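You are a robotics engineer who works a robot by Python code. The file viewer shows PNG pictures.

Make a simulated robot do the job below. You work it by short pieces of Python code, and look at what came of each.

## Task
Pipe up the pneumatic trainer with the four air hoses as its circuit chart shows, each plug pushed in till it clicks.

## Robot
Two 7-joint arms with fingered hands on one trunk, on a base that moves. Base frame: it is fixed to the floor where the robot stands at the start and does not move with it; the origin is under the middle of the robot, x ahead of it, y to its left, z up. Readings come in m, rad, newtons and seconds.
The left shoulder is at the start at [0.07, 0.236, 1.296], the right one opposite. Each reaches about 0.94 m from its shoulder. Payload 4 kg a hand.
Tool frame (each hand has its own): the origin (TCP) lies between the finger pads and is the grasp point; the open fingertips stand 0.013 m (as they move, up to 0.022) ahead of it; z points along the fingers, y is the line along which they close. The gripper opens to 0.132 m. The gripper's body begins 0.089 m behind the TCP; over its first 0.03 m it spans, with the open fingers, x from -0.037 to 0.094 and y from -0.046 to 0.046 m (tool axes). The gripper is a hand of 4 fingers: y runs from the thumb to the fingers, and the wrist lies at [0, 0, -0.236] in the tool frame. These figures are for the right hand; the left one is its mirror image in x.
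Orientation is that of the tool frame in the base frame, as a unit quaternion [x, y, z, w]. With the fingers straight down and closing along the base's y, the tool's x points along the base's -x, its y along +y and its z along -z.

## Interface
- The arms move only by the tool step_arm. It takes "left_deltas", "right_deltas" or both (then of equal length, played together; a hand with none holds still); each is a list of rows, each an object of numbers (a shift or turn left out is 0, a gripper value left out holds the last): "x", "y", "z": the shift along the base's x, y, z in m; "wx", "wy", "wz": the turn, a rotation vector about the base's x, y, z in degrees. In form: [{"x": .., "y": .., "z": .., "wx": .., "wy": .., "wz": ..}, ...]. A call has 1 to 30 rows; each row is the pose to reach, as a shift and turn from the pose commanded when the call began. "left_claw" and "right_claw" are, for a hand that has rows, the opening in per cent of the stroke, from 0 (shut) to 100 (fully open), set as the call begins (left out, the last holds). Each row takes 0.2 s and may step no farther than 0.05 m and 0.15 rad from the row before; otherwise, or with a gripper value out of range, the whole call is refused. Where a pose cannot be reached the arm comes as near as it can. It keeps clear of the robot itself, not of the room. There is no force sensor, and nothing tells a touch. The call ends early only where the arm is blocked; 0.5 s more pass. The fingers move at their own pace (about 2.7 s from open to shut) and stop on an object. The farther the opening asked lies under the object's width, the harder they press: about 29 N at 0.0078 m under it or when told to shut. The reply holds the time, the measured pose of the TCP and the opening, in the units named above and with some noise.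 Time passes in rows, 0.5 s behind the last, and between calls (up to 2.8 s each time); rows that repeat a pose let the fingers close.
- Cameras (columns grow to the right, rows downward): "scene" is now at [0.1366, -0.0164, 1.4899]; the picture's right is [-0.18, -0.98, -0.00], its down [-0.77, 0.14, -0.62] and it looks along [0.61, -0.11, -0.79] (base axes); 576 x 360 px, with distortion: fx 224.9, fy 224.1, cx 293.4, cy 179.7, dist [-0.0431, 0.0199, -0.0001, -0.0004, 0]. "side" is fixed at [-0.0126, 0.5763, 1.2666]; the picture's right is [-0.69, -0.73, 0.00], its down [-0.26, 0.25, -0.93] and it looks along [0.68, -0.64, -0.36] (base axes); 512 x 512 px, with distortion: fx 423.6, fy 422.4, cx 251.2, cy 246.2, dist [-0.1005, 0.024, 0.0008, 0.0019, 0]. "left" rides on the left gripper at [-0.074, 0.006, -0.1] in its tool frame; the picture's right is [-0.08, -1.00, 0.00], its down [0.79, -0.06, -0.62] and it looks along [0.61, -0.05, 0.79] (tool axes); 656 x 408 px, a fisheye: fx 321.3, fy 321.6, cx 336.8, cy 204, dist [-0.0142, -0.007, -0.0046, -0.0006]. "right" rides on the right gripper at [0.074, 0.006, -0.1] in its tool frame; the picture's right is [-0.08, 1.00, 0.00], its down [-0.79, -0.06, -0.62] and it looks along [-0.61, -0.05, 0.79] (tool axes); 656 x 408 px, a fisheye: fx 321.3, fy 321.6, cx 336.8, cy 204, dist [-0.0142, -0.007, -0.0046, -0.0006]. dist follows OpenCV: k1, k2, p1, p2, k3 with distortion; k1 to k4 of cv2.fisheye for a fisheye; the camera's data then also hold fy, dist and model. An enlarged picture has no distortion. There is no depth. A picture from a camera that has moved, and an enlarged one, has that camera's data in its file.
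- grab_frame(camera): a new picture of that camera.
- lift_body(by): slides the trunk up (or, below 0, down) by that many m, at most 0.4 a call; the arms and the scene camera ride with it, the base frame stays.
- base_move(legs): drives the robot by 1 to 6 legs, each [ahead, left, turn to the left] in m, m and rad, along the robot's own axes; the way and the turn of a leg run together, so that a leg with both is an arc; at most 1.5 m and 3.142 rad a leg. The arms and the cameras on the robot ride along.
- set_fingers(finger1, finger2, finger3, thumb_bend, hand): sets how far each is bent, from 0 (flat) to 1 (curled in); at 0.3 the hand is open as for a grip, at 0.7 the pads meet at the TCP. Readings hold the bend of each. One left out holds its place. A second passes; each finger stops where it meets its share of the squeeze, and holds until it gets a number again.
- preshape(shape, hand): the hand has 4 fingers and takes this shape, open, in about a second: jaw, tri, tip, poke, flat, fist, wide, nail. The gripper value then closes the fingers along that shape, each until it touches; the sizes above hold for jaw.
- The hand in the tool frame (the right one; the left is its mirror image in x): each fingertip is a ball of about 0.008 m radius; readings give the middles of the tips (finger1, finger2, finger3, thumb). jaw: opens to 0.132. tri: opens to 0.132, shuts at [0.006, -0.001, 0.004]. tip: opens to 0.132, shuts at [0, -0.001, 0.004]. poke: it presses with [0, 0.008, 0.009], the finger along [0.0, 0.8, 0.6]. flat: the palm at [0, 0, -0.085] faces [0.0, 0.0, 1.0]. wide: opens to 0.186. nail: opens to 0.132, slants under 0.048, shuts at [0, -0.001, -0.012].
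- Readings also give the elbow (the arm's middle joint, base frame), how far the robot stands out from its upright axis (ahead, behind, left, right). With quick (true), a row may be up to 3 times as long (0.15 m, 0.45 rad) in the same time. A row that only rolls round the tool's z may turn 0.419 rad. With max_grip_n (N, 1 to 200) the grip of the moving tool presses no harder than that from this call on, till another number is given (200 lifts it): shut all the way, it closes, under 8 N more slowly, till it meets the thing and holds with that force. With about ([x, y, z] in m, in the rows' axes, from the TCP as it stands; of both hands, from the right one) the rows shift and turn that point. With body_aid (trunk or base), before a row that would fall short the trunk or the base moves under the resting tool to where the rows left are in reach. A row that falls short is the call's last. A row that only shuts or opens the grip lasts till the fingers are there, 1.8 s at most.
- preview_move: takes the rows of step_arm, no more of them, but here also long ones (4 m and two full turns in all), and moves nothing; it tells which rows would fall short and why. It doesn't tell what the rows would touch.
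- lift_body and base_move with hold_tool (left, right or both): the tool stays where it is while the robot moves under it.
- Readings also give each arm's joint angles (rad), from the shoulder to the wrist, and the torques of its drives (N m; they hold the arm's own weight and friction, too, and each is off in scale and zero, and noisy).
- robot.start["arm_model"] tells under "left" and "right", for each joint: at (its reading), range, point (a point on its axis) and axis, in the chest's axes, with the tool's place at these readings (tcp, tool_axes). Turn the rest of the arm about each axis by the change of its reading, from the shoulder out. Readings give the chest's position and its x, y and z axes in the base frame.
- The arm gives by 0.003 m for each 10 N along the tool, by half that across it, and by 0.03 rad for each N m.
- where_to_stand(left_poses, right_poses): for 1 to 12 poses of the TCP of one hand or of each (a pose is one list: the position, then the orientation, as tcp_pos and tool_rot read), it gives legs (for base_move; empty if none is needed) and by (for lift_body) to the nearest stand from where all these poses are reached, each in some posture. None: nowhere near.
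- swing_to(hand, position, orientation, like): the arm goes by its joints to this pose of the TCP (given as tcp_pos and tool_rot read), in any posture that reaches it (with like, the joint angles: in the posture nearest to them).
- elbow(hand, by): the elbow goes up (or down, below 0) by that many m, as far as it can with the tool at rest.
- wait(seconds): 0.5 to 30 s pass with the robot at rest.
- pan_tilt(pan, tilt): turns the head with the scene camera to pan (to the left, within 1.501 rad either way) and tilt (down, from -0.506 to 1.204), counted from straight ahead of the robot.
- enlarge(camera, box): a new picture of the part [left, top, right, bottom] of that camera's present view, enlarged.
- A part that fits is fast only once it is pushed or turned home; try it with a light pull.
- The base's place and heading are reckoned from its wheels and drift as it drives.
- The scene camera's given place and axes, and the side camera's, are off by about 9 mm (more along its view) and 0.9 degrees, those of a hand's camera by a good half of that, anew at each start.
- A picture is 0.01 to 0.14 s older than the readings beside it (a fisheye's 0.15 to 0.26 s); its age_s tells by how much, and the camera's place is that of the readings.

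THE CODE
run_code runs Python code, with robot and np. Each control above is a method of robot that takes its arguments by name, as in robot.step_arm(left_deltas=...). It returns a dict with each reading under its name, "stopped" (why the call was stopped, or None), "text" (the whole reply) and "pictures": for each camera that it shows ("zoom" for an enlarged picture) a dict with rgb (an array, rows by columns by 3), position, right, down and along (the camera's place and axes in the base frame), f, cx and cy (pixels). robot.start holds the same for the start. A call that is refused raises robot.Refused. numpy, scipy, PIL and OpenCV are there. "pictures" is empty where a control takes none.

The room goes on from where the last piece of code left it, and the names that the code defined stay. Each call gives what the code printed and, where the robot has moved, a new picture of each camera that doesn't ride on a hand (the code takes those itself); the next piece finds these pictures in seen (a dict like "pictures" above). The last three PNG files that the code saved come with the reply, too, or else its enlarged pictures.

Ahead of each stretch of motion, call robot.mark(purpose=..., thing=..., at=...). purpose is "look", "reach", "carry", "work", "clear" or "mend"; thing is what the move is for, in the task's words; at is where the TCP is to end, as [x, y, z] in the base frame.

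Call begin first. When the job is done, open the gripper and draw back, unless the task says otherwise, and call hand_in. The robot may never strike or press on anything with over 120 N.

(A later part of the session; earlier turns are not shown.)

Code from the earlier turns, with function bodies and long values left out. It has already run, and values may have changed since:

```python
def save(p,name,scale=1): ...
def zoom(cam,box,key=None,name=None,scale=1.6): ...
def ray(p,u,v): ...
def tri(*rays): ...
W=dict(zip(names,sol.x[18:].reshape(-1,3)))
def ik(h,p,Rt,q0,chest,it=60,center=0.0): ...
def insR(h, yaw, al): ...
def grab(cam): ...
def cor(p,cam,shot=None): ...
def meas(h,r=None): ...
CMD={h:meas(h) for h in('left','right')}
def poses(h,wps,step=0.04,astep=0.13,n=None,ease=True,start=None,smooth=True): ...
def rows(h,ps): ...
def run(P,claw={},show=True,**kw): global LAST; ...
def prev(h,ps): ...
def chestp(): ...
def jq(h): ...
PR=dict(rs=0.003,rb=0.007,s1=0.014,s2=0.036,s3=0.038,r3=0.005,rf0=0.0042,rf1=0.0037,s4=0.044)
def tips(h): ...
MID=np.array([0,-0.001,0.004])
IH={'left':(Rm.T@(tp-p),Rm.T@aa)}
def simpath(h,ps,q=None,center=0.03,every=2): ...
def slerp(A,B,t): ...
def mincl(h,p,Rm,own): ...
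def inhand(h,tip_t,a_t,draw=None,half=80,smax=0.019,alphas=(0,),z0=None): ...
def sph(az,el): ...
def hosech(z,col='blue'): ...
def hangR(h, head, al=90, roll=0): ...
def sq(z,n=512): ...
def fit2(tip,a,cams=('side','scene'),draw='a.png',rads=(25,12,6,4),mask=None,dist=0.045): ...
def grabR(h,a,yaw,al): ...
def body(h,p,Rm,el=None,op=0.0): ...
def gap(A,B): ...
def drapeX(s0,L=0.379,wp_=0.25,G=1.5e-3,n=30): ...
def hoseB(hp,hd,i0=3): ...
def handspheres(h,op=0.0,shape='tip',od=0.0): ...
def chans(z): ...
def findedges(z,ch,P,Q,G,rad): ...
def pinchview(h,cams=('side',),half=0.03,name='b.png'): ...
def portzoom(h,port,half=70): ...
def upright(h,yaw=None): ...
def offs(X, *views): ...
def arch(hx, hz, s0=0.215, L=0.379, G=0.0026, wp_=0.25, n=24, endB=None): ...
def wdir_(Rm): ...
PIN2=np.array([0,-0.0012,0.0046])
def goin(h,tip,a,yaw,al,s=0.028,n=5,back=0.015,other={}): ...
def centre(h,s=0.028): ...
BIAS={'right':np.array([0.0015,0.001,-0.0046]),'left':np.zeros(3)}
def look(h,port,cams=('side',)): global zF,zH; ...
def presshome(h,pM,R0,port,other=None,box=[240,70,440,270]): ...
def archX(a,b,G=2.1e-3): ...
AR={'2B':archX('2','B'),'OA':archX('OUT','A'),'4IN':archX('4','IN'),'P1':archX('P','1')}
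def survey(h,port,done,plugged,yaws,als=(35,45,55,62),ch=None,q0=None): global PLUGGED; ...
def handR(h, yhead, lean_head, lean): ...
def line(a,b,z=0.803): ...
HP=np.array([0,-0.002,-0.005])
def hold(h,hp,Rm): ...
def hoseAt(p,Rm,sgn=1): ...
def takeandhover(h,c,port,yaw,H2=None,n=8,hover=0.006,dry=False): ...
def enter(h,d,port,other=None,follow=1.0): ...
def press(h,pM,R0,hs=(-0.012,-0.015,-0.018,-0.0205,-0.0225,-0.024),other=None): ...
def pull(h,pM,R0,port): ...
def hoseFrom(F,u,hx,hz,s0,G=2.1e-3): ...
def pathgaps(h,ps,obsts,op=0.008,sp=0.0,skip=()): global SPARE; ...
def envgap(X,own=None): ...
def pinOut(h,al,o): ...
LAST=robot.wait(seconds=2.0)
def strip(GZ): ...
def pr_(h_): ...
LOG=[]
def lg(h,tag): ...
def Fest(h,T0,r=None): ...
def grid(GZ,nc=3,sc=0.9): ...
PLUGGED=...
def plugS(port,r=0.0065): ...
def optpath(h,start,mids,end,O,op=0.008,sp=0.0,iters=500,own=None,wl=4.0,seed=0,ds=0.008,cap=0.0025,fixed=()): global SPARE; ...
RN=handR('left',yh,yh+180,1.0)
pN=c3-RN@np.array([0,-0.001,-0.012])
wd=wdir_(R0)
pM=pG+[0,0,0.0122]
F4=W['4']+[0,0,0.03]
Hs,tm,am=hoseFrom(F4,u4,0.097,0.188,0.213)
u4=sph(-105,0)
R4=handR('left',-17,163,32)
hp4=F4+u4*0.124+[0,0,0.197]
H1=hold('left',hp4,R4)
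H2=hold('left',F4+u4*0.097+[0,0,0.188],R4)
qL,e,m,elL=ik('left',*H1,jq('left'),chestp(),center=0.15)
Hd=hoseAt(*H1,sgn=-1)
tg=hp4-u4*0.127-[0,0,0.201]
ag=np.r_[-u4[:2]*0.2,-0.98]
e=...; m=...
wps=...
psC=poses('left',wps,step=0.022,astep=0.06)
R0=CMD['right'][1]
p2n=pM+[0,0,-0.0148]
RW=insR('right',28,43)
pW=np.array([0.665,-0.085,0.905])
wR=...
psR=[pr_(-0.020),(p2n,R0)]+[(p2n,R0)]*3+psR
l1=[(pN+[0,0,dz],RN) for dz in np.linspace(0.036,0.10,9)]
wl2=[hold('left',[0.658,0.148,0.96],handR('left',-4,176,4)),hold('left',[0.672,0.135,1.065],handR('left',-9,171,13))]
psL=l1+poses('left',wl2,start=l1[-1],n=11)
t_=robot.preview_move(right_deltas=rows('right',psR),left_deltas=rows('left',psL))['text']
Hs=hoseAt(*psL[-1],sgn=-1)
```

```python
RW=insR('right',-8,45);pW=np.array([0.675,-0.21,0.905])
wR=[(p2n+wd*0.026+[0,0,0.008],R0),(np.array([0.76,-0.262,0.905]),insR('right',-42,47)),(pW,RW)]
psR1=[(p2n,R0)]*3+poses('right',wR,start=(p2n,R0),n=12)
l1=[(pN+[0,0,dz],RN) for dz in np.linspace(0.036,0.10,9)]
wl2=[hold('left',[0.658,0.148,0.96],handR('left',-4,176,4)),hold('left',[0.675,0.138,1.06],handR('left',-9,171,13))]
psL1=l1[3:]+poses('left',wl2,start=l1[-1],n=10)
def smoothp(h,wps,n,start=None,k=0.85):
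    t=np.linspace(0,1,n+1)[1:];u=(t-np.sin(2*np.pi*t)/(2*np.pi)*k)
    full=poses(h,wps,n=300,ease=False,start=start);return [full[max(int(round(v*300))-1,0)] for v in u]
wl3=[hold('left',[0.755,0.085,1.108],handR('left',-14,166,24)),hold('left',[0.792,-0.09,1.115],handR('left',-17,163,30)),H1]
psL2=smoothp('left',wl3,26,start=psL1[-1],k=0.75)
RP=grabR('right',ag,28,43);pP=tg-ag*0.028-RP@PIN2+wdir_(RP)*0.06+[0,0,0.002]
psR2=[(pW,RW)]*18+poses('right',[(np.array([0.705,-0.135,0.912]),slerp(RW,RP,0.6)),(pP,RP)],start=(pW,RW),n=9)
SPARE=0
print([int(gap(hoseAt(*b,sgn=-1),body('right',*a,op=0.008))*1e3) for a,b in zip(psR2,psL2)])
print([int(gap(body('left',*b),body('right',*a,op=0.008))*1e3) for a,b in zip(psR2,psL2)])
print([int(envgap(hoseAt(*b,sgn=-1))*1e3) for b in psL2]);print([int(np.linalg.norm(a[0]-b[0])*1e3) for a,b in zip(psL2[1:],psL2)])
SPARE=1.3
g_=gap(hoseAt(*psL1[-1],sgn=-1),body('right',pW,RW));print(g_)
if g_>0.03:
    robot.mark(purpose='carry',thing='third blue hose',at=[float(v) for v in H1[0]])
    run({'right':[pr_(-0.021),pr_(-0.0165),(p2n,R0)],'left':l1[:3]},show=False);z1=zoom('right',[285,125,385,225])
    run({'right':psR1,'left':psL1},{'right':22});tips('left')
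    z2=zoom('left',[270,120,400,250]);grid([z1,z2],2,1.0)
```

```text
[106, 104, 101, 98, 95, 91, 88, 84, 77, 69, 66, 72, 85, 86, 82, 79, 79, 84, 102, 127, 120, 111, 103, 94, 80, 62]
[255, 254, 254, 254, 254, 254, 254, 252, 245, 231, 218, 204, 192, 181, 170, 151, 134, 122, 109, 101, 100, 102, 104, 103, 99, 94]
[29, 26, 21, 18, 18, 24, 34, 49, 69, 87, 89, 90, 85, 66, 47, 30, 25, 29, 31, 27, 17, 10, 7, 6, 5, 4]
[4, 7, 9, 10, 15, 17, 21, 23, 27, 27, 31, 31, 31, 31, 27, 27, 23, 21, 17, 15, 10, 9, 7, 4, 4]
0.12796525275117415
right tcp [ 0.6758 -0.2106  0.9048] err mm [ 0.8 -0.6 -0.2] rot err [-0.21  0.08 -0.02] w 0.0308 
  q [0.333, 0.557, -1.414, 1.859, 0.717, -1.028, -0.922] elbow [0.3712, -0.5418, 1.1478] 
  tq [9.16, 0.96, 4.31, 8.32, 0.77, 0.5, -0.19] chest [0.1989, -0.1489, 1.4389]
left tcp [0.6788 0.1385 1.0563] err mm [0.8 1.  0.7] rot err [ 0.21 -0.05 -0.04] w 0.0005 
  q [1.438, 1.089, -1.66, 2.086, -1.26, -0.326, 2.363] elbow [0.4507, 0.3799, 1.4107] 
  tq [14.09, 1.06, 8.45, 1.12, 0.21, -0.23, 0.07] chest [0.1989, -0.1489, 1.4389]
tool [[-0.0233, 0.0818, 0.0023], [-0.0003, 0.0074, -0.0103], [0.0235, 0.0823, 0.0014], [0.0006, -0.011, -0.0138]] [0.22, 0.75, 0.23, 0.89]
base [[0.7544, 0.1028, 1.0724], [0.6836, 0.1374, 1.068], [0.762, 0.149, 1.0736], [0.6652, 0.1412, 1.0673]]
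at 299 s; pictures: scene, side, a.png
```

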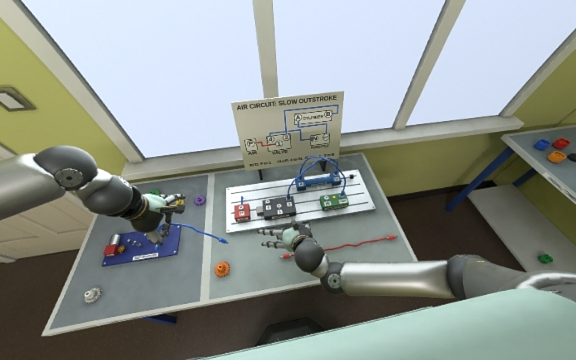

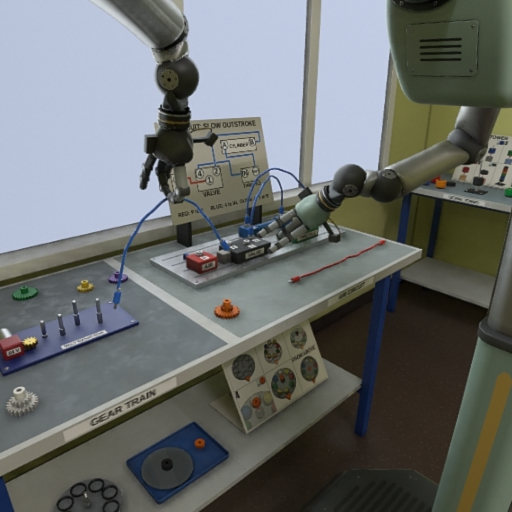

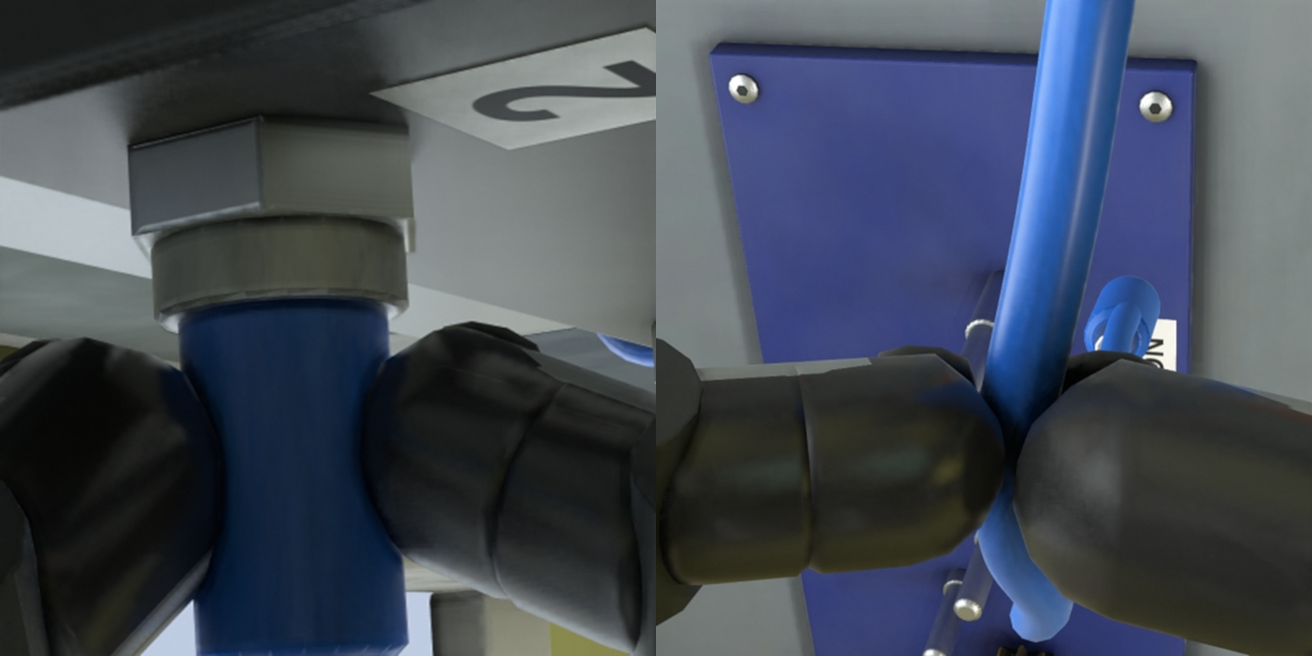

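```python
zs0=cor(zoom('side',[95,180,245,320]),'side');zc0=cor(zoom('scene',[125,180,245,270]),'scene')
save(zs0,'a.png',1.6);save(zc0,'b.png',1.6)
```

```text
at 302 s; pictures: a.png, b.png
```

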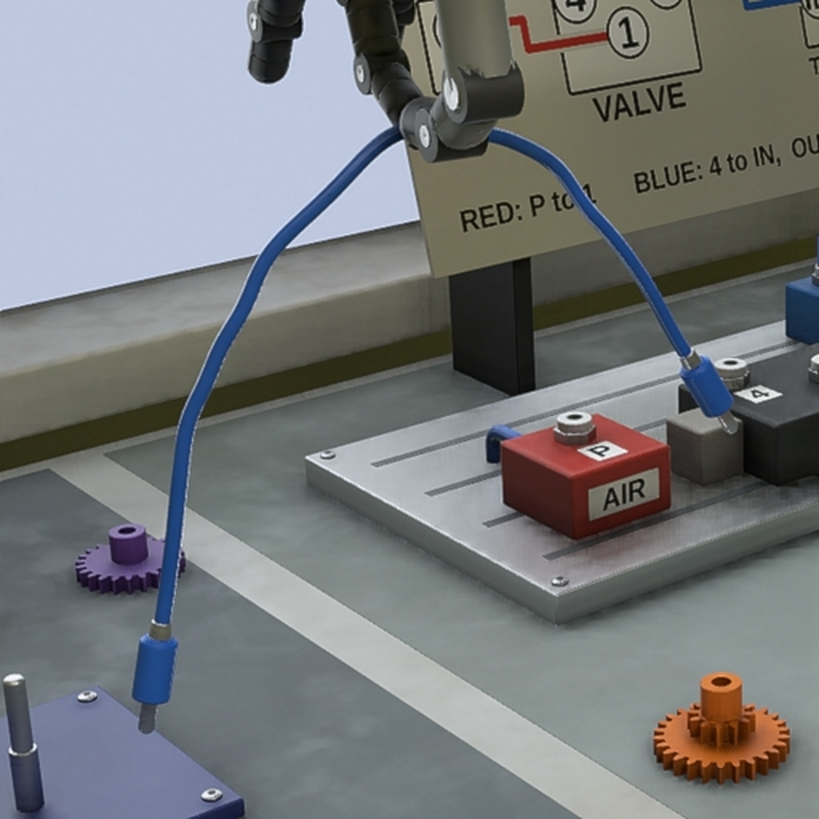

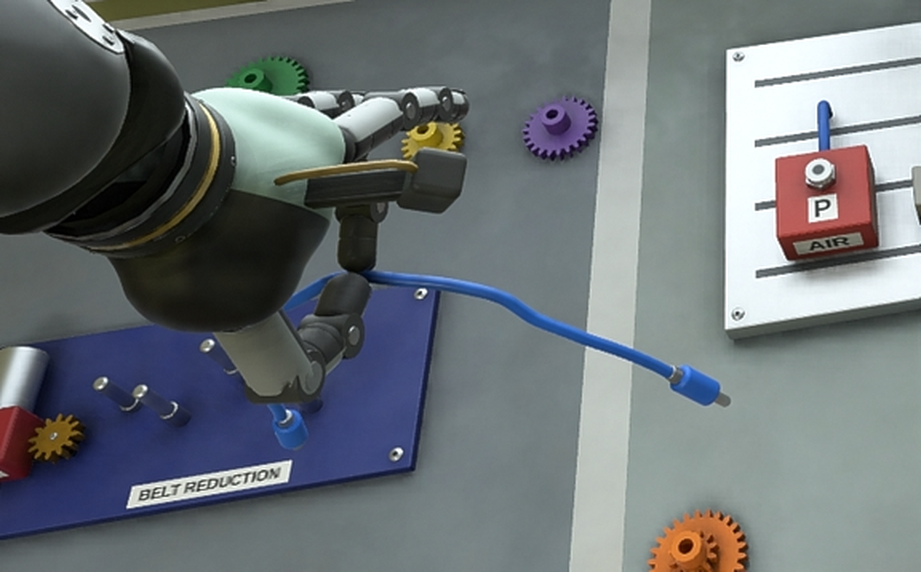

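```python
hp=meas('left')[0]+meas('left')[1]@HP
f1,e=tri(ray(zs0,163/1.6,622/1.6),ray(zc0,279/1.6,411/1.6));print(f1,e)
t1,e=tri(ray(zs0,146/1.6,732/1.6),ray(zc0,298/1.6,447/1.6));print(t1,e)
t2,e=tri(ray(zs0,735/1.6,434/1.6),ray(zc0,730/1.6,402/1.6));f2,e2=tri(ray(zs0,686/1.6,353/1.6),ray(zc0,672/1.6,372/1.6));print(t2,e,f2,e2)
for X in (t1,f1,t2,f2): v=X-hp;print(np.linalg.norm(v[:2]).round(3),v[2].round(3),np.degrees(np.arctan2(v[1],v[0])).round())
print(hp,(t1-f1)/np.linalg.norm(t1-f1),(t2-f2)/np.linalg.norm(t2-f2))
```

```text
[0.6933 0.2495 0.8967] [0.005660631012020683, 0.005660631012020838]
[0.6917 0.26   0.855 ] [0.003960992915479562, 0.003960992915479426]
[0.649  0.0082 0.9153] [0.0003701761767392404, 0.0003701761767391927] [0.6541 0.0287 0.9542] [0.0004739688450038054, 0.0004739688450037274]
0.122 -0.206 83.0
0.112 -0.164 81.0
0.134 -0.145 -102.0
0.112 -0.107 -101.0
[0.6758 0.139  1.0607] [-0.0389  0.2424 -0.9694] [-0.1139 -0.4642 -0.8784]
at 302 s; pictures: none, as the robot has not moved
```

```python
hp4=F4+u4*0.122+[0,0,0.201];H1=hold('left',hp4,R4)
wl3=[hold('left',[0.755,0.085,1.108],handR('left',-14,166,24)),hold('left',[0.792,-0.09,1.117],handR('left',-17,163,30)),H1]
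psL2=smoothp('left',wl3,27,k=0.75)
psR2=[(pW,RW)]*18+poses('right',[(np.array([0.705,-0.135,0.912]),slerp(RW,RP,0.6)),(pP,RP)],start=(pW,RW),n=9)
t_=robot.preview_move(right_deltas=rows('right',psR2),left_deltas=rows('left',psL2))['text'];print(t_[:60])
if t_.startswith('every'):
    run({'right':psR2,'left':psL2});tips('left')
    save(grab('right'),'c.png',1.5)
    zs0=cor(zoom('side',[180,170,300,280]),'side');zc0=cor(zoom('scene',[235,150,335,230]),'scene')
    save(zs0,'a.png',1.6);save(zc0,'b.png',1.6)
```

```text
every row is in reach
left fingertips at the last pose, as n
right tcp [ 0.7658 -0.1277  0.9208] err mm [ 0.6  0.4 -0.5] rot err [-0.09 -0.13 -0.2 ] w 0.0308 
  q [0.463, -0.002, -1.299, 1.304, 1.084, -1.243, -0.798] elbow [0.4286, -0.3553, 1.1328] 
  tq [12.93, -7.64, 3.35, 7.86, 0.34, 0.59, -0.14] chest [0.2007, -0.1487, 1.4415]
left tcp [ 0.7985 -0.2625  1.0893] err mm [-0.3 -0.3 -0.7] rot err [-0.03  0.06  0.32] w 0.0005 
  q [1.442, 0.038, -1.639, 1.457, -1.199, -0.616, 2.59] elbow [0.6112, 0.0667, 1.3936] 
  tq [19.94, -0.72, 9.0, 0.67, 0.56, -0.58, 0.02] chest [0.2007, -0.1487, 1.4415]
tool [[-0.0233, 0.0818, 0.0023], [-0.0003, 0.0074, -0.0103], [0.0235, 0.0823, 0.0014], [0.0006, -0.011, -0.0138]] [0.22, 0.75, 0.23, 0.89]
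base [[0.8595, -0.3051, 1.1307], [0.7992, -0.263, 1.102], [0.8729, -0.2602, 1.1316], [0.7827, -0.2571, 1.0952]]
at 310 s; pictures: scene, side, c.png, a.png, b.png
```

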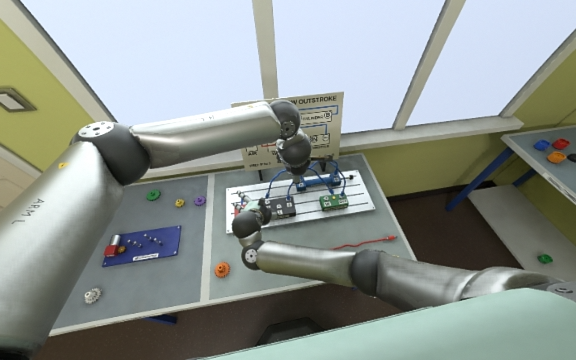

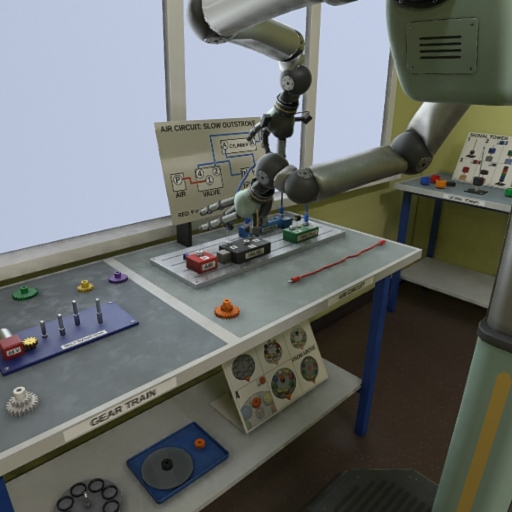

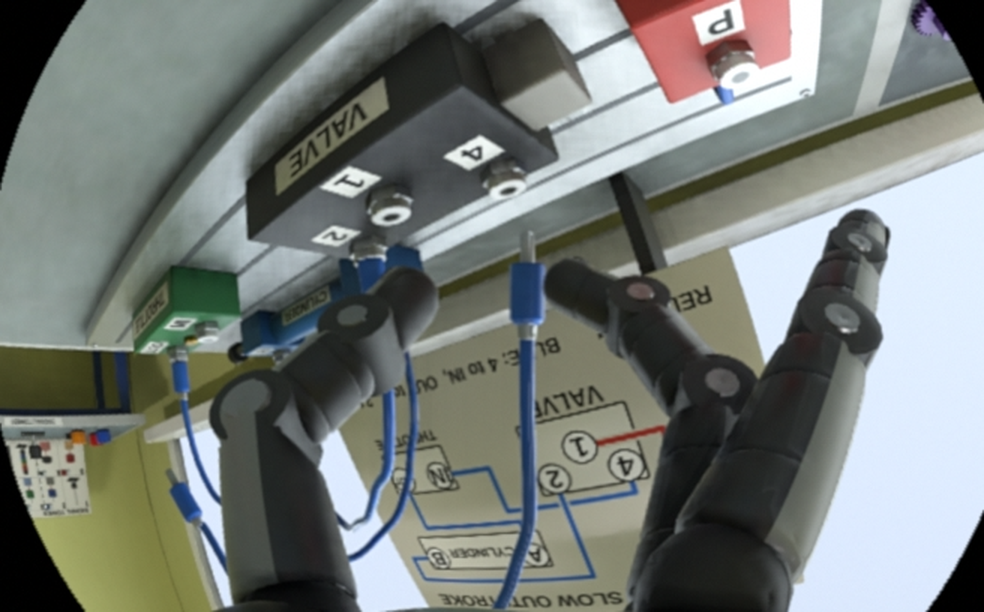

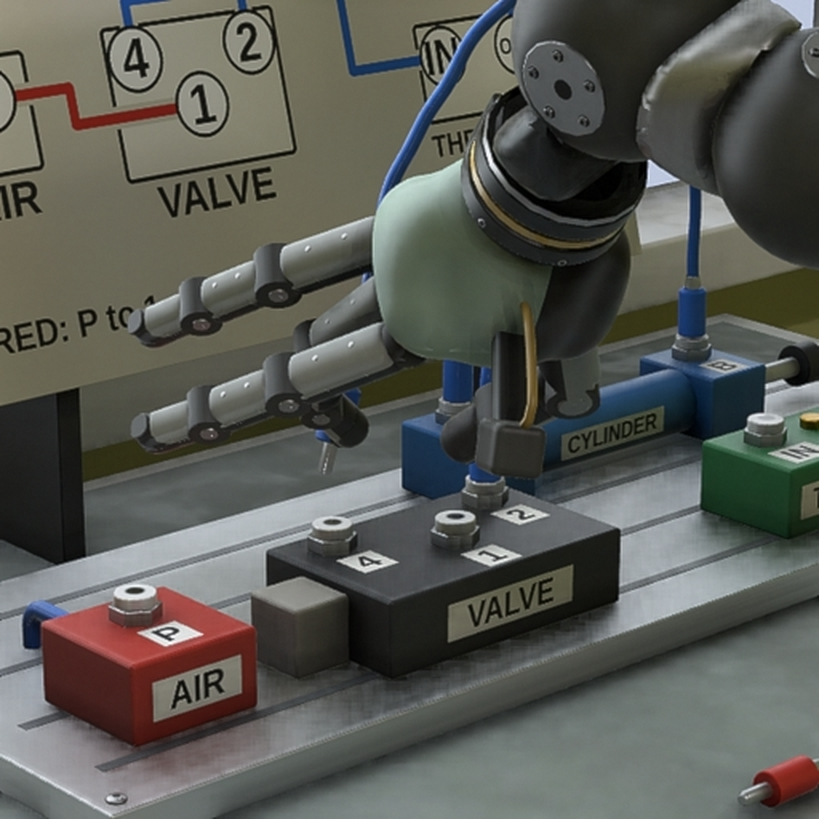

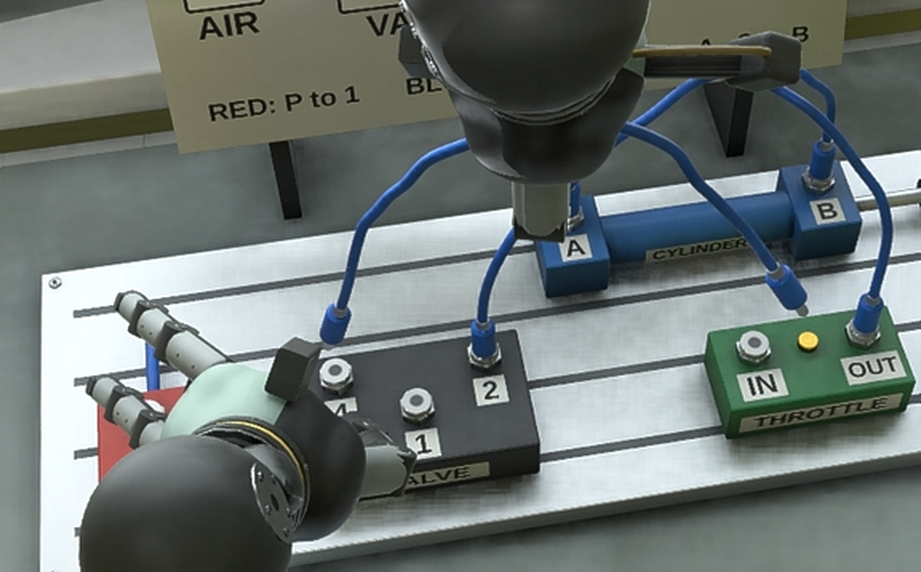

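```python
fr_=cor(grab('right'),'right');frb=dict(fr_);frb['position']=fr_['position']-BIAS['right']
t_,e=tri(ray(zc0,328/1.6,353/1.6),ray(frb,528/1.5,231/1.5),ray(zs0,323/1.6,475/1.6));f_,e2=tri(ray(zc0,342/1.6,303/1.6),ray(frb,527/1.5,339/1.5));print(t_,e,f_,e2,np.linalg.norm(t_-f_))
tB,aB=t_+BIAS['right'],(t_-f_)/np.linalg.norm(t_-f_)
for i in range(3):
    r_=fit2(tB,aB,cams=('right',),rads=(25,12,6,4),dist=0.04,draw='b.png')
tB2,aB2=fit2(t_,aB,cams=('scene',),rads=(25,12,6,4),draw='a.png');print(aB)
```

```text
[ 0.8269 -0.1395  0.8828] [0.0017561257225730076, 0.0008407782989702787, 0.0010466324442540405] [ 0.8274 -0.1527  0.926 ] [0.00022962695573395555, 0.0002296269557340527] 0.04518892064432061
tip [ 0.8312 -0.141   0.8791] axis [ 0.0421  0.2655 -0.9632] res 0.38
tip [ 0.8312 -0.141   0.8791] axis [ 0.043   0.2649 -0.9633] res 0.39
tip [ 0.8312 -0.141   0.8791] axis [ 0.043   0.2651 -0.9633] res 0.38
tip [ 0.8362 -0.1407  0.8718] axis [ 0.0333  0.2755 -0.9607] res 0.2
[-0.0113  0.2905 -0.9568]
at 312 s; pictures: b.png, a.png
```

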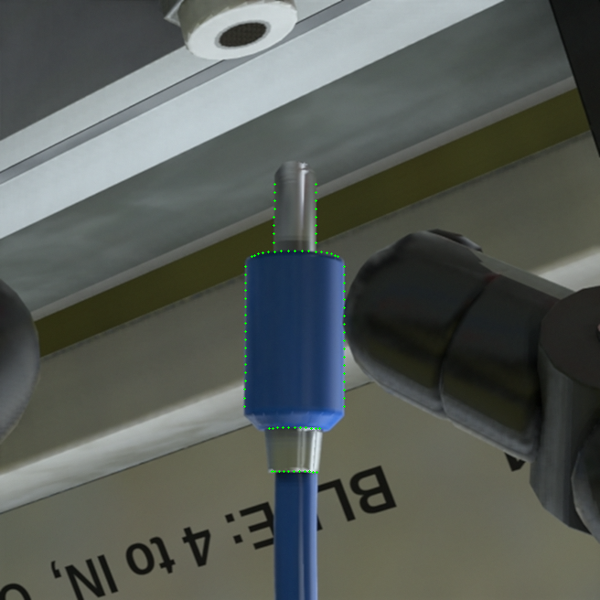

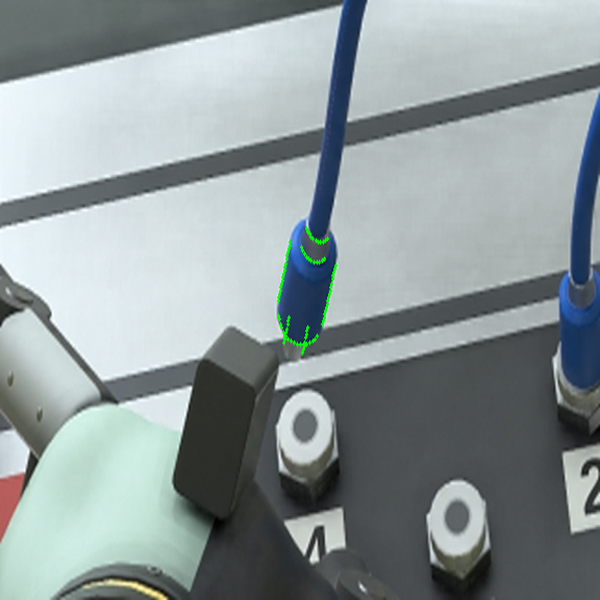

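```python
tB=np.array([0.830,-0.1403,0.879]);aB=np.array([0.035,0.27,-0.962]);aB/=np.linalg.norm(aB)
def approach(h,tB,aB,yaw,al,obst,n=6,back=0.02,o=0.0023,s=0.028,extra={},go=True,minc=3):
    RG_=grabR(h,aB,yaw,al);pG_=tB-aB*s-RG_@pinOut(h,al,o)
    bd=-RG_[:,2]+aB*(RG_[:,2]@aB);bd/=np.linalg.norm(bd)
    ps=poses(h,[(pG_+bd*back,RG_),(pG_,RG_)],n=n) if np.linalg.norm(pG_-CMD[h][0])>back*1.4 else poses(h,[(pG_,RG_)],n=n)
    ob=dict(obst);ob['plug']=np.c_[tB-np.outer(np.linspace(0.003,0.04,6),aB),np.full(6,0.006)]
    pathgaps(h,ps,ob)
    global SPARE
    SPARE=0;m=min(min(gap(body(h,*a,op=0.008),O) for O in ob.values()) for a in ps);m=min(m,min(envgap(body(h,*a,op=0.008)) for a in ps[:-2]));SPARE=1.3
    if go and m*1e3>minc:
        run({h:ps+[ps[-1]],**extra})
        p_,R_=meas(h);IH[h]=inhand(h,R_.T@(tB-p_),R_.T@aB,draw='a.png',smax=1)
        tt,at=IH[h];c_=tt-at*s-pinOut(h,al,o);print('corr',c_*1e3);return c_
    print('not run',m)
robot.mark(purpose='reach',thing='third blue hose, plug for port 4',at=[float(v) for v in tB-aB*0.028])
c_=approach('right',tB,aB,30,43,{'2B':AR['2B'],'left':body('left',*CMD['left'],np.array(LAST['left_elbow']))})
```

```text
2B [88, 79, 69, 59, 48, 43]
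left [89, 85, 81, 76, 70, 66]
plug [44, 34, 24, 16, 9, 8]
right clear: [('port1', 30, 'th', 5), ('port4', 31, 'th', 4), ('port2', 35, 'th', 5), ('valve', 41, 'th', 5), ('portP', 63, 'f1', 2)]
right tcp [ 0.8258 -0.1452  0.9102] err mm [1.3 0.3 0.3] rot err [-0.19  0.09  0.13] w 0.0308 
  q [0.417, -0.038, -0.976, 1.22, 0.735, -1.1, -0.703] elbow [0.4201, -0.3463, 1.1309] 
  tq [13.88, -6.98, 2.48, 8.99, 0.26, 0.57, -0.18] chest [0.2009, -0.1488, 1.4415]
right tip(tool) [0.016  0.0014 0.028 ] axis [0.6703 0.0114 0.742 ] alpha 42.1 pinch s 0.0288 off [-0.0033  0.0023  0.0029] 0.0044 gap 0.0465 score 73.0 | base [ 0.834  -0.1391  0.8795] [ 0.0522  0.2691 -0.9617]
corr [-1.0709  1.8674  1.064 ]
at 313 s; pictures: scene, side, a.png
```

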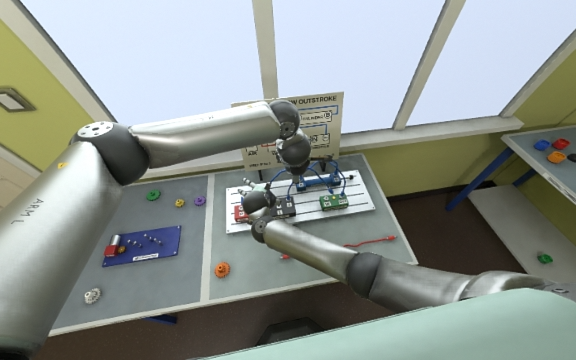

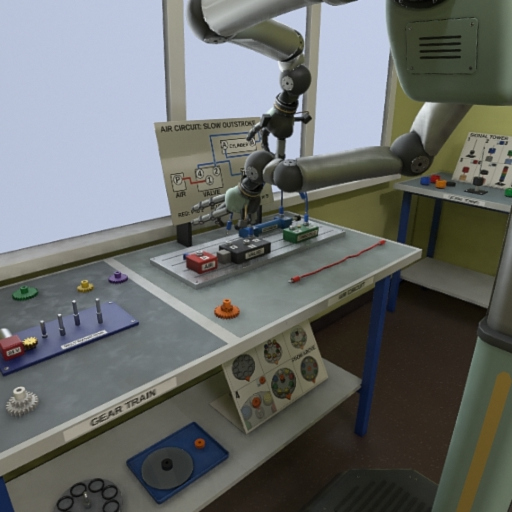

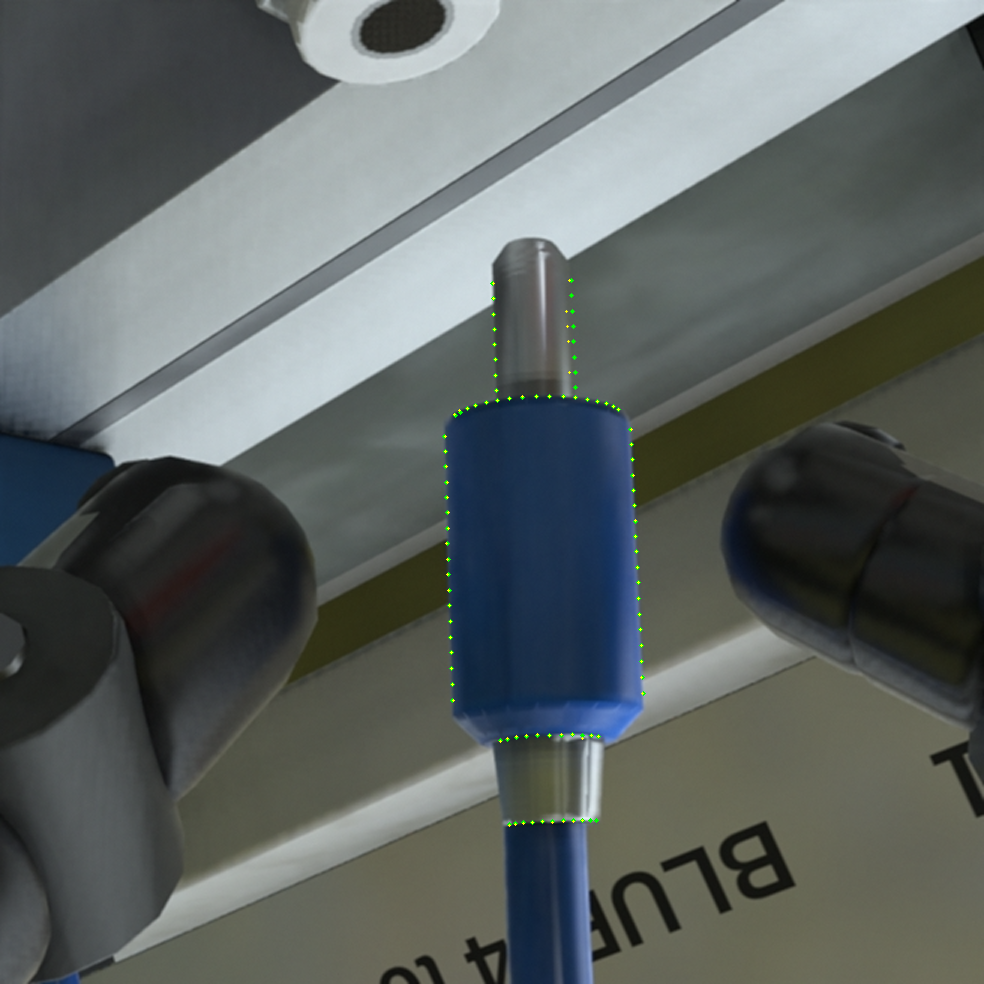

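```python
r_=inhand('right',*IH['right'],smax=1);tt=(r_[0]+IH['right'][0])/2;at=r_[1]
c_=tt-at*0.028-pinOut('right',43,0.0018);print(c_*1e3)
p0,R0=CMD['right'];pc_=p0+R0@c_
run({'right':[(pc_,R0)]*5},{'right':0});tips('right')
IH['right']=inhand('right',tt-c_,at,draw='a.png',alphas=(0,4,-4))
```

```text
right tip(tool) [0.0161 0.0014 0.0279] axis [0.6741 0.0115 0.7386] alpha 42.4 pinch s 0.0288 off [-0.0033  0.0023  0.003 ] 0.0044 gap 0.0465 score 73.0 | base [ 0.8339 -0.1391  0.8796] [ 0.0478  0.2716 -0.9612]
[-1.5013  1.8701  1.4701]
right tcp [ 0.8275 -0.1456  0.9096] err mm [ 0.2 -0.7 -0.5] rot err [-0.05  0.16  0.18] w 0.0117 
  q [0.421, -0.044, -0.969, 1.21, 0.726, -1.094, -0.7] elbow [0.4244, -0.3421, 1.1329] 
  tq [14.46, -6.2, 2.19, 8.93, 0.36, 0.49, -0.2] chest [0.2008, -0.1487, 1.4415]
tool [[0.0227, 0.0996, -0.009], [0.0, 0.0114, 0.0037], [-0.023, 0.1004, -0.0099], [-0.0004, -0.014, 0.0025]] [0.03, 0.69, 0.04, 0.66]
base [[0.8559, -0.0489, 0.9283], [0.8353, -0.1365, 0.9096], [0.884, -0.0722, 0.9558], [0.8226, -0.1579, 0.9044]]
right tip(tool) [ 0.0186 -0.0008  0.0241] axis [ 0.6745 -0.0051  0.7383] alpha 42.4 pinch s 0.028 off [-0.0003  0.0006  0.0003] 0.0004 gap 0.0254 score 41.0 | base [ 0.8305 -0.1395  0.8799] [ 0.038   0.2601 -0.9648]
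at 315 s; pictures: scene, side, a.png
```

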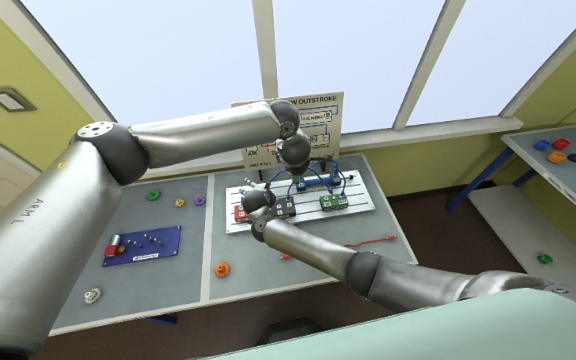

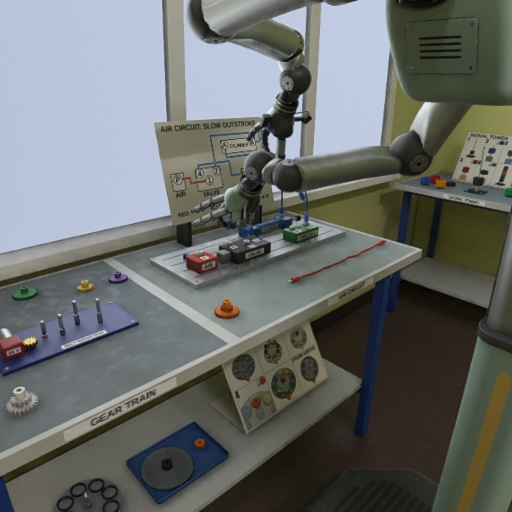

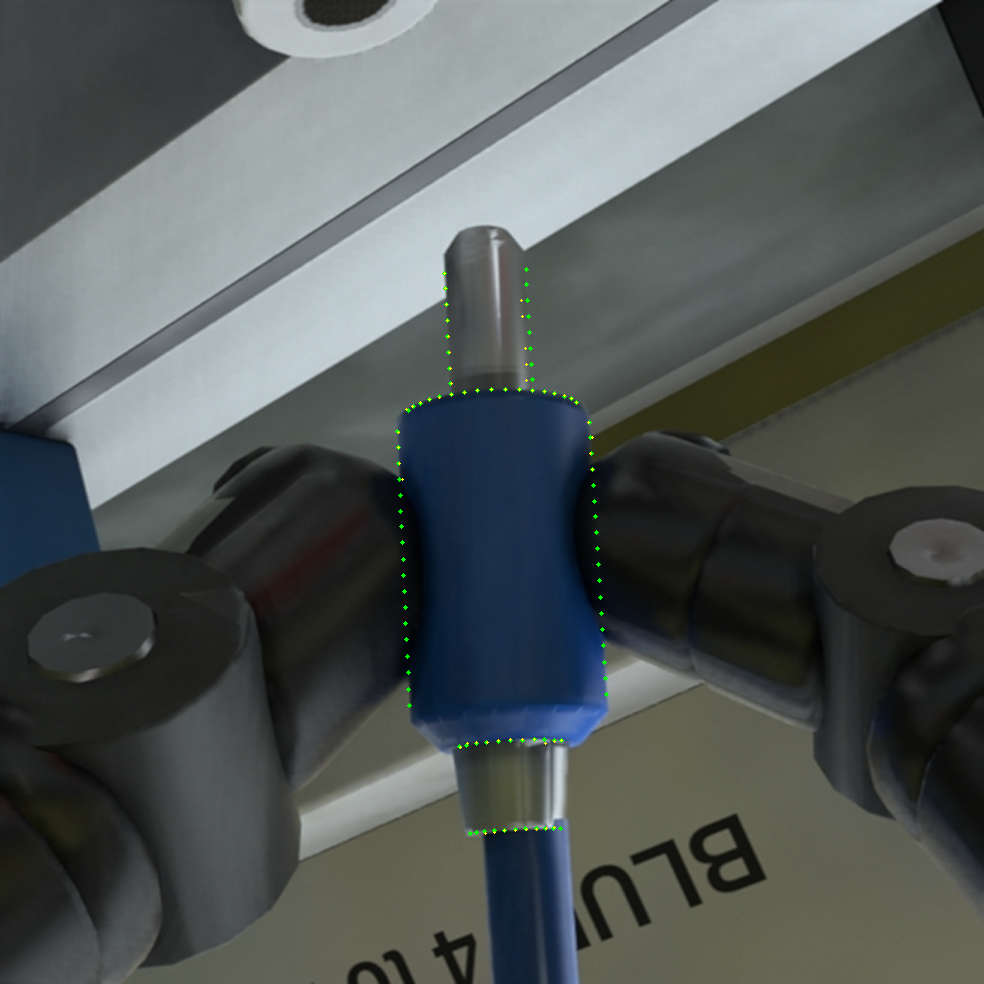

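```python
H2=hold('left',F4+u4*0.099+[0,0,0.190],R4)
RI=upright('right',30);pI=W['4']+BIAS['right']+[0,0,0.006]-RI@IH['right'][0]
psR=poses('right',[(pI+[0,0,0.008],slerp(CMD['right'][1],RI,0.75)),(pI,RI)],n=7);psL=poses('left',[H2],n=7)
pathgaps('right',psR,{'arch':AR['2B']},op=0,sp=0.5);hg=[int(gap(body('right',*a),body('left',*b))*1e3) for a,b in zip(psR,psL)];print(hg)
t_=robot.preview_move(right_deltas=rows('right',psR),left_deltas=rows('left',psL))['text'];print(t_[:60])
if t_.startswith('every') and min(hg)>15:
    robot.mark(purpose='carry',thing='third blue hose, plug for port 4',at=[float(v) for v in pI])
    run({'right':psR+[psR[-1]],'left':psL});tips('right')
    look('right','4',('side','scene'))
    p_,R_=meas('right');dp=W['4']+BIAS['right']-p_-R_@IH['right'][0];print('predicted port-tip',dp*1e3)
```

```text
arch [47, 49, 50, 51, 51, 51, 51]
right clear: [('port4', 19, 'th', 6), ('port1', 27, 'th', 6), ('portP', 27, 'f1', 6), ('air', 30, 'f1', 6), ('valve', 31, 'th', 6)]
[68, 72, 77, 80, 83, 87, 88]
every row is in reach
left fingertips at the last pose, as n
right tcp [ 0.8283 -0.1408  0.8944] err mm [2.  0.1 0.3] rot err [-0.08  0.01 -0.02] w 0.0123 
  q [0.572, -0.173, -1.196, 0.873, 0.848, -1.204, -0.714] elbow [0.4595, -0.296, 1.1631] 
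  tq [16.02, -7.86, 2.54, 7.84, 0.7, 0.48, -0.13] chest [0.2014, -0.1479, 1.4411]
left tcp [ 0.8047 -0.2403  1.0795] err mm [-0.1 -0.3  0.5] rot err [-0.05  0.14  0.14] w 0.0005 
  q [1.442, 0.099, -1.667, 1.497, -1.157, -0.611, 2.564] elbow [0.6113, 0.091, 1.3927] 
  tq [19.93, -0.96, 9.25, 1.11, 0.47, -0.53, 0.07] chest [0.2014, -0.1479, 1.4411]
tool [[0.0226, 0.0894, -0.001], [0.0, 0.0114, 0.0037], [-0.0227, 0.0815, 0.0035], [-0.0009, -0.0132, 0.0016]] [0.15, 0.69, 0.24, 0.66]
base [[0.858, -0.0547, 0.8802], [0.8362, -0.1322, 0.8917], [0.8856, -0.0798, 0.9074], [0.8232, -0.1531, 0.8938]]
right tip(tool) [ 0.0188 -0.0009  0.0236] axis [ 0.6831 -0.028   0.7298] alpha 43.1 pinch s 0.0281 off [-0.0004  0.0008  0.0004] 0.0006 gap 0.0246 score 41.5 | base [ 0.8297 -0.1425  0.8643] [-0.0221 -0.0151 -0.9996]
predicted port-tip [-1.5515 -0.2692 -6.5364]
at 319 s; pictures: scene, side, a.png, b.png, c.png
```

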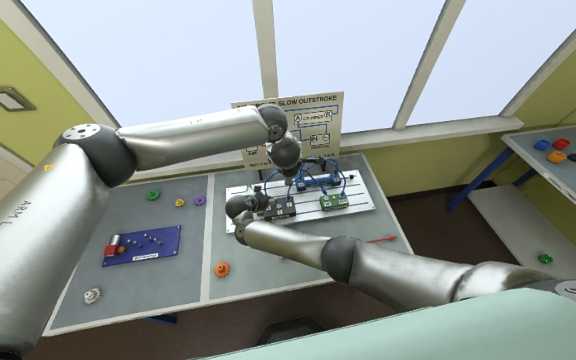

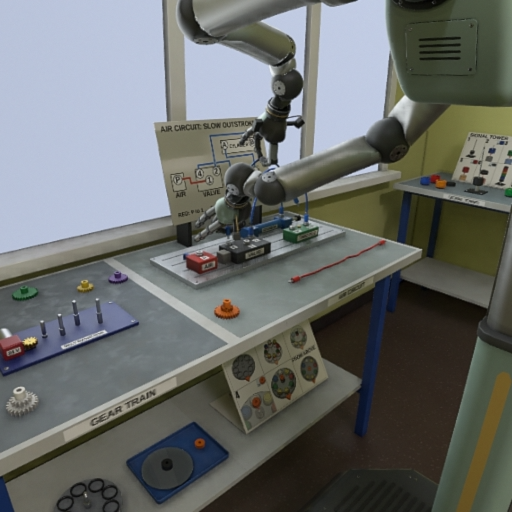

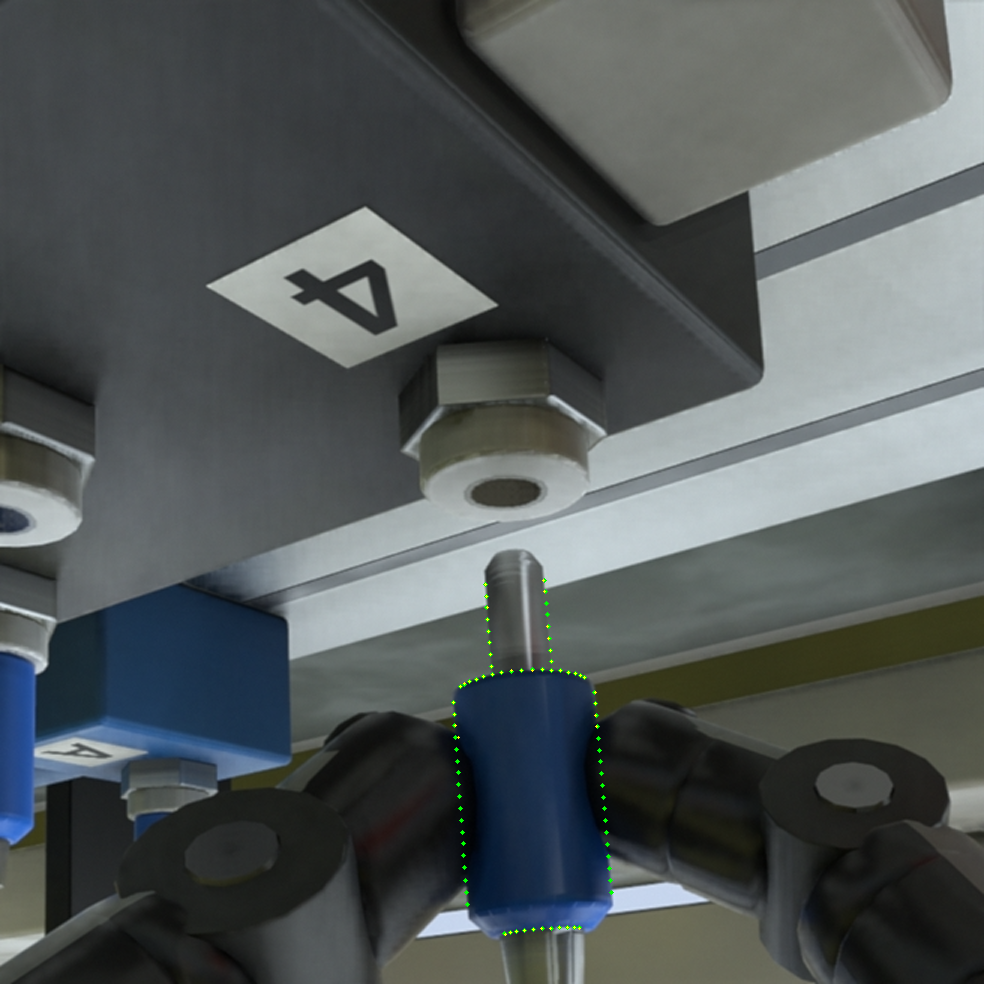

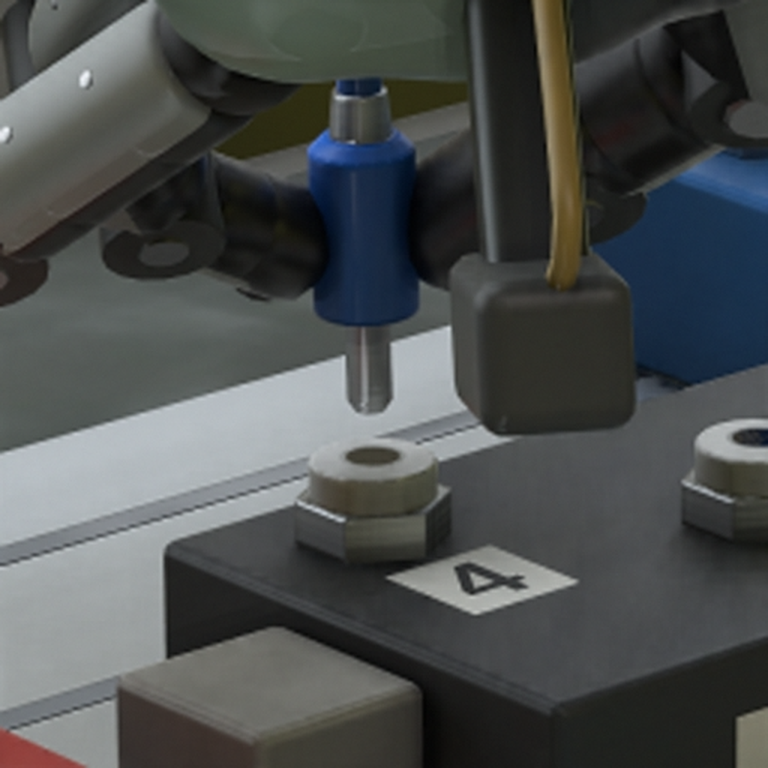

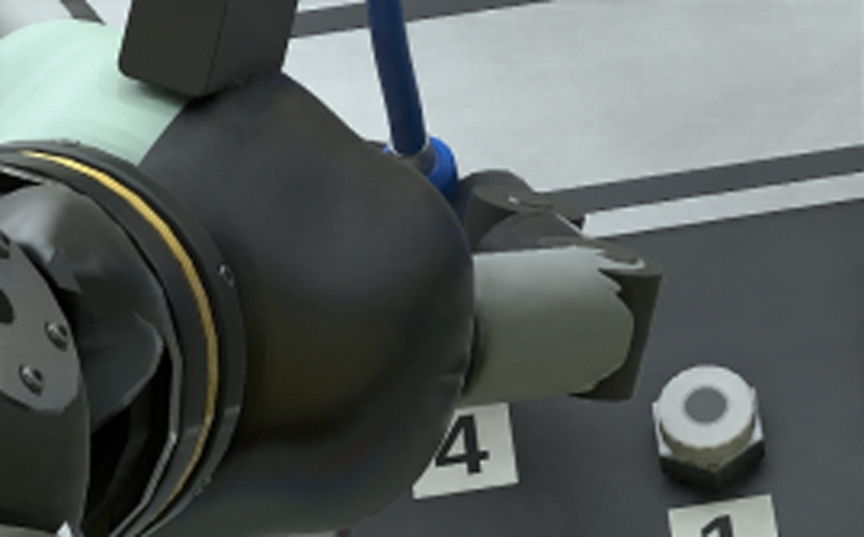

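```python
def avgpose(h,n=8):
    rs=[robot.grab_frame(camera=h) for i in range(n)]
    if h+'_tcp_pos' in rs[0]: P=np.array([r[h+'_tcp_pos'] for r in rs])
    else: P=np.array([r['pictures'][h]['position'] for r in rs])
    print(P.std(0)*1e3);return P.mean(0),rs[0].keys()
print(avgpose('right'),CMD['right'][0])
zc_=cor(zH,'right');o,dd=ray(zc_,506.5/1.5,492/1.5)
p_,R_=meas('right');tipw=p_+R_@IH['right'][0];print('cam',o,'tip',tipw,np.linalg.norm(tipw-o))
for s in (0.125,0.128,0.131,0.134,0.137,0.14): print(s,((o+dd*s-tipw)*1e3).round(1))
r1=ray(zc_,419.5/1.5,488/1.5)[1];r2=ray(zc_,590/1.5,484/1.5)[1];print('collar angle',np.arccos(r1@r2),PR)
```

```text
[0. 0. 0.]
(array([ 0.725 , -0.0758,  0.9175]), dict_keys(['stopped', 'text', 'taken', 'pictures'])) [ 0.8263 -0.1409  0.8941]
cam [ 0.7216 -0.0686  0.9147] tip [ 0.8297 -0.1425  0.8643] 0.14030866324953425
0.125 [-14.1   8.5   0.2]
0.128 [-11.8   7.   -1. ]
0.131 [-9.6  5.4 -2.2]
0.134 [-7.3  3.8 -3.4]
0.137 [-5.1  2.3 -4.6]
0.14 [-2.8  0.7 -5.8]
collar angle 0.12043097179782333 {'rs': 0.003, 'rb': 0.007, 's1': 0.014, 's2': 0.036, 's3': 0.03827, 'r3': 0.005, 'rf0': 0.0042, 'rf1': 0.0037, 's4': 0.0443}
at 325 s; pictures: none, as the robot has not moved
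```

```python
def insert(h,d,port,other=None,deep=-0.027,oclaw={}):
    global pM,R0,wd
    p0,R0=CMD[h];pM=p0+d;wd=wdir_(R0)
    robot.mark(purpose='work',thing='hose plug into port '+port,at=[float(v) for v in pM-[0,0,0.014]])
    hs=[0.004,0.001,-0.001,-0.003,-0.005,-0.007]
    P={h:[pr_(h_) for h_ in hs]}
    if other: P[other]=[(CMD[other][0]+[0,0,(h_+d[2])],CMD[other][1]) for h_ in hs]
    run(P,show=False);lg(h,'in');z1=zoom(h,[270,100,410,240]);ims=[z1]
    if LOG[-1][2][2]<0.0032 and LAST[h+'_gripper_width']>0.006:
        hs=[-0.011,-0.015,-0.019,-0.022,-0.025,deep,deep]
        P={h:[pr_(h_) for h_ in hs]}
        if other: P[other]=poses(other,[(CMD[other][0]-[0,0,0.007],CMD[other][1])],n=6)
        run(P,show=False);lg(h,'press');ims.append(zoom(h,[270,100,410,240]))
    grid(ims,2,1.0)
insert('right',np.array([-0.0012,-0.0002,-0.0064]),'4','left',deep=-0.026)
```

```text
in z 0.8822 err [ 0.5 -0.2  1.5] tq [13.27, -7.81, 2.3, 6.96, 0.47, -0.05, -0.17] ch [0.2012, -0.148, 1.4411] w 0.0123
press z 0.8727 err [ 3.   0.6 11. ] tq [1.4, -7.55, 0.93, 4.15, -2.43, -0.82, -0.15] ch [0.1963, -0.1496, 1.4397] w 0.0131
at 330 s; pictures: scene, side, a.png
```

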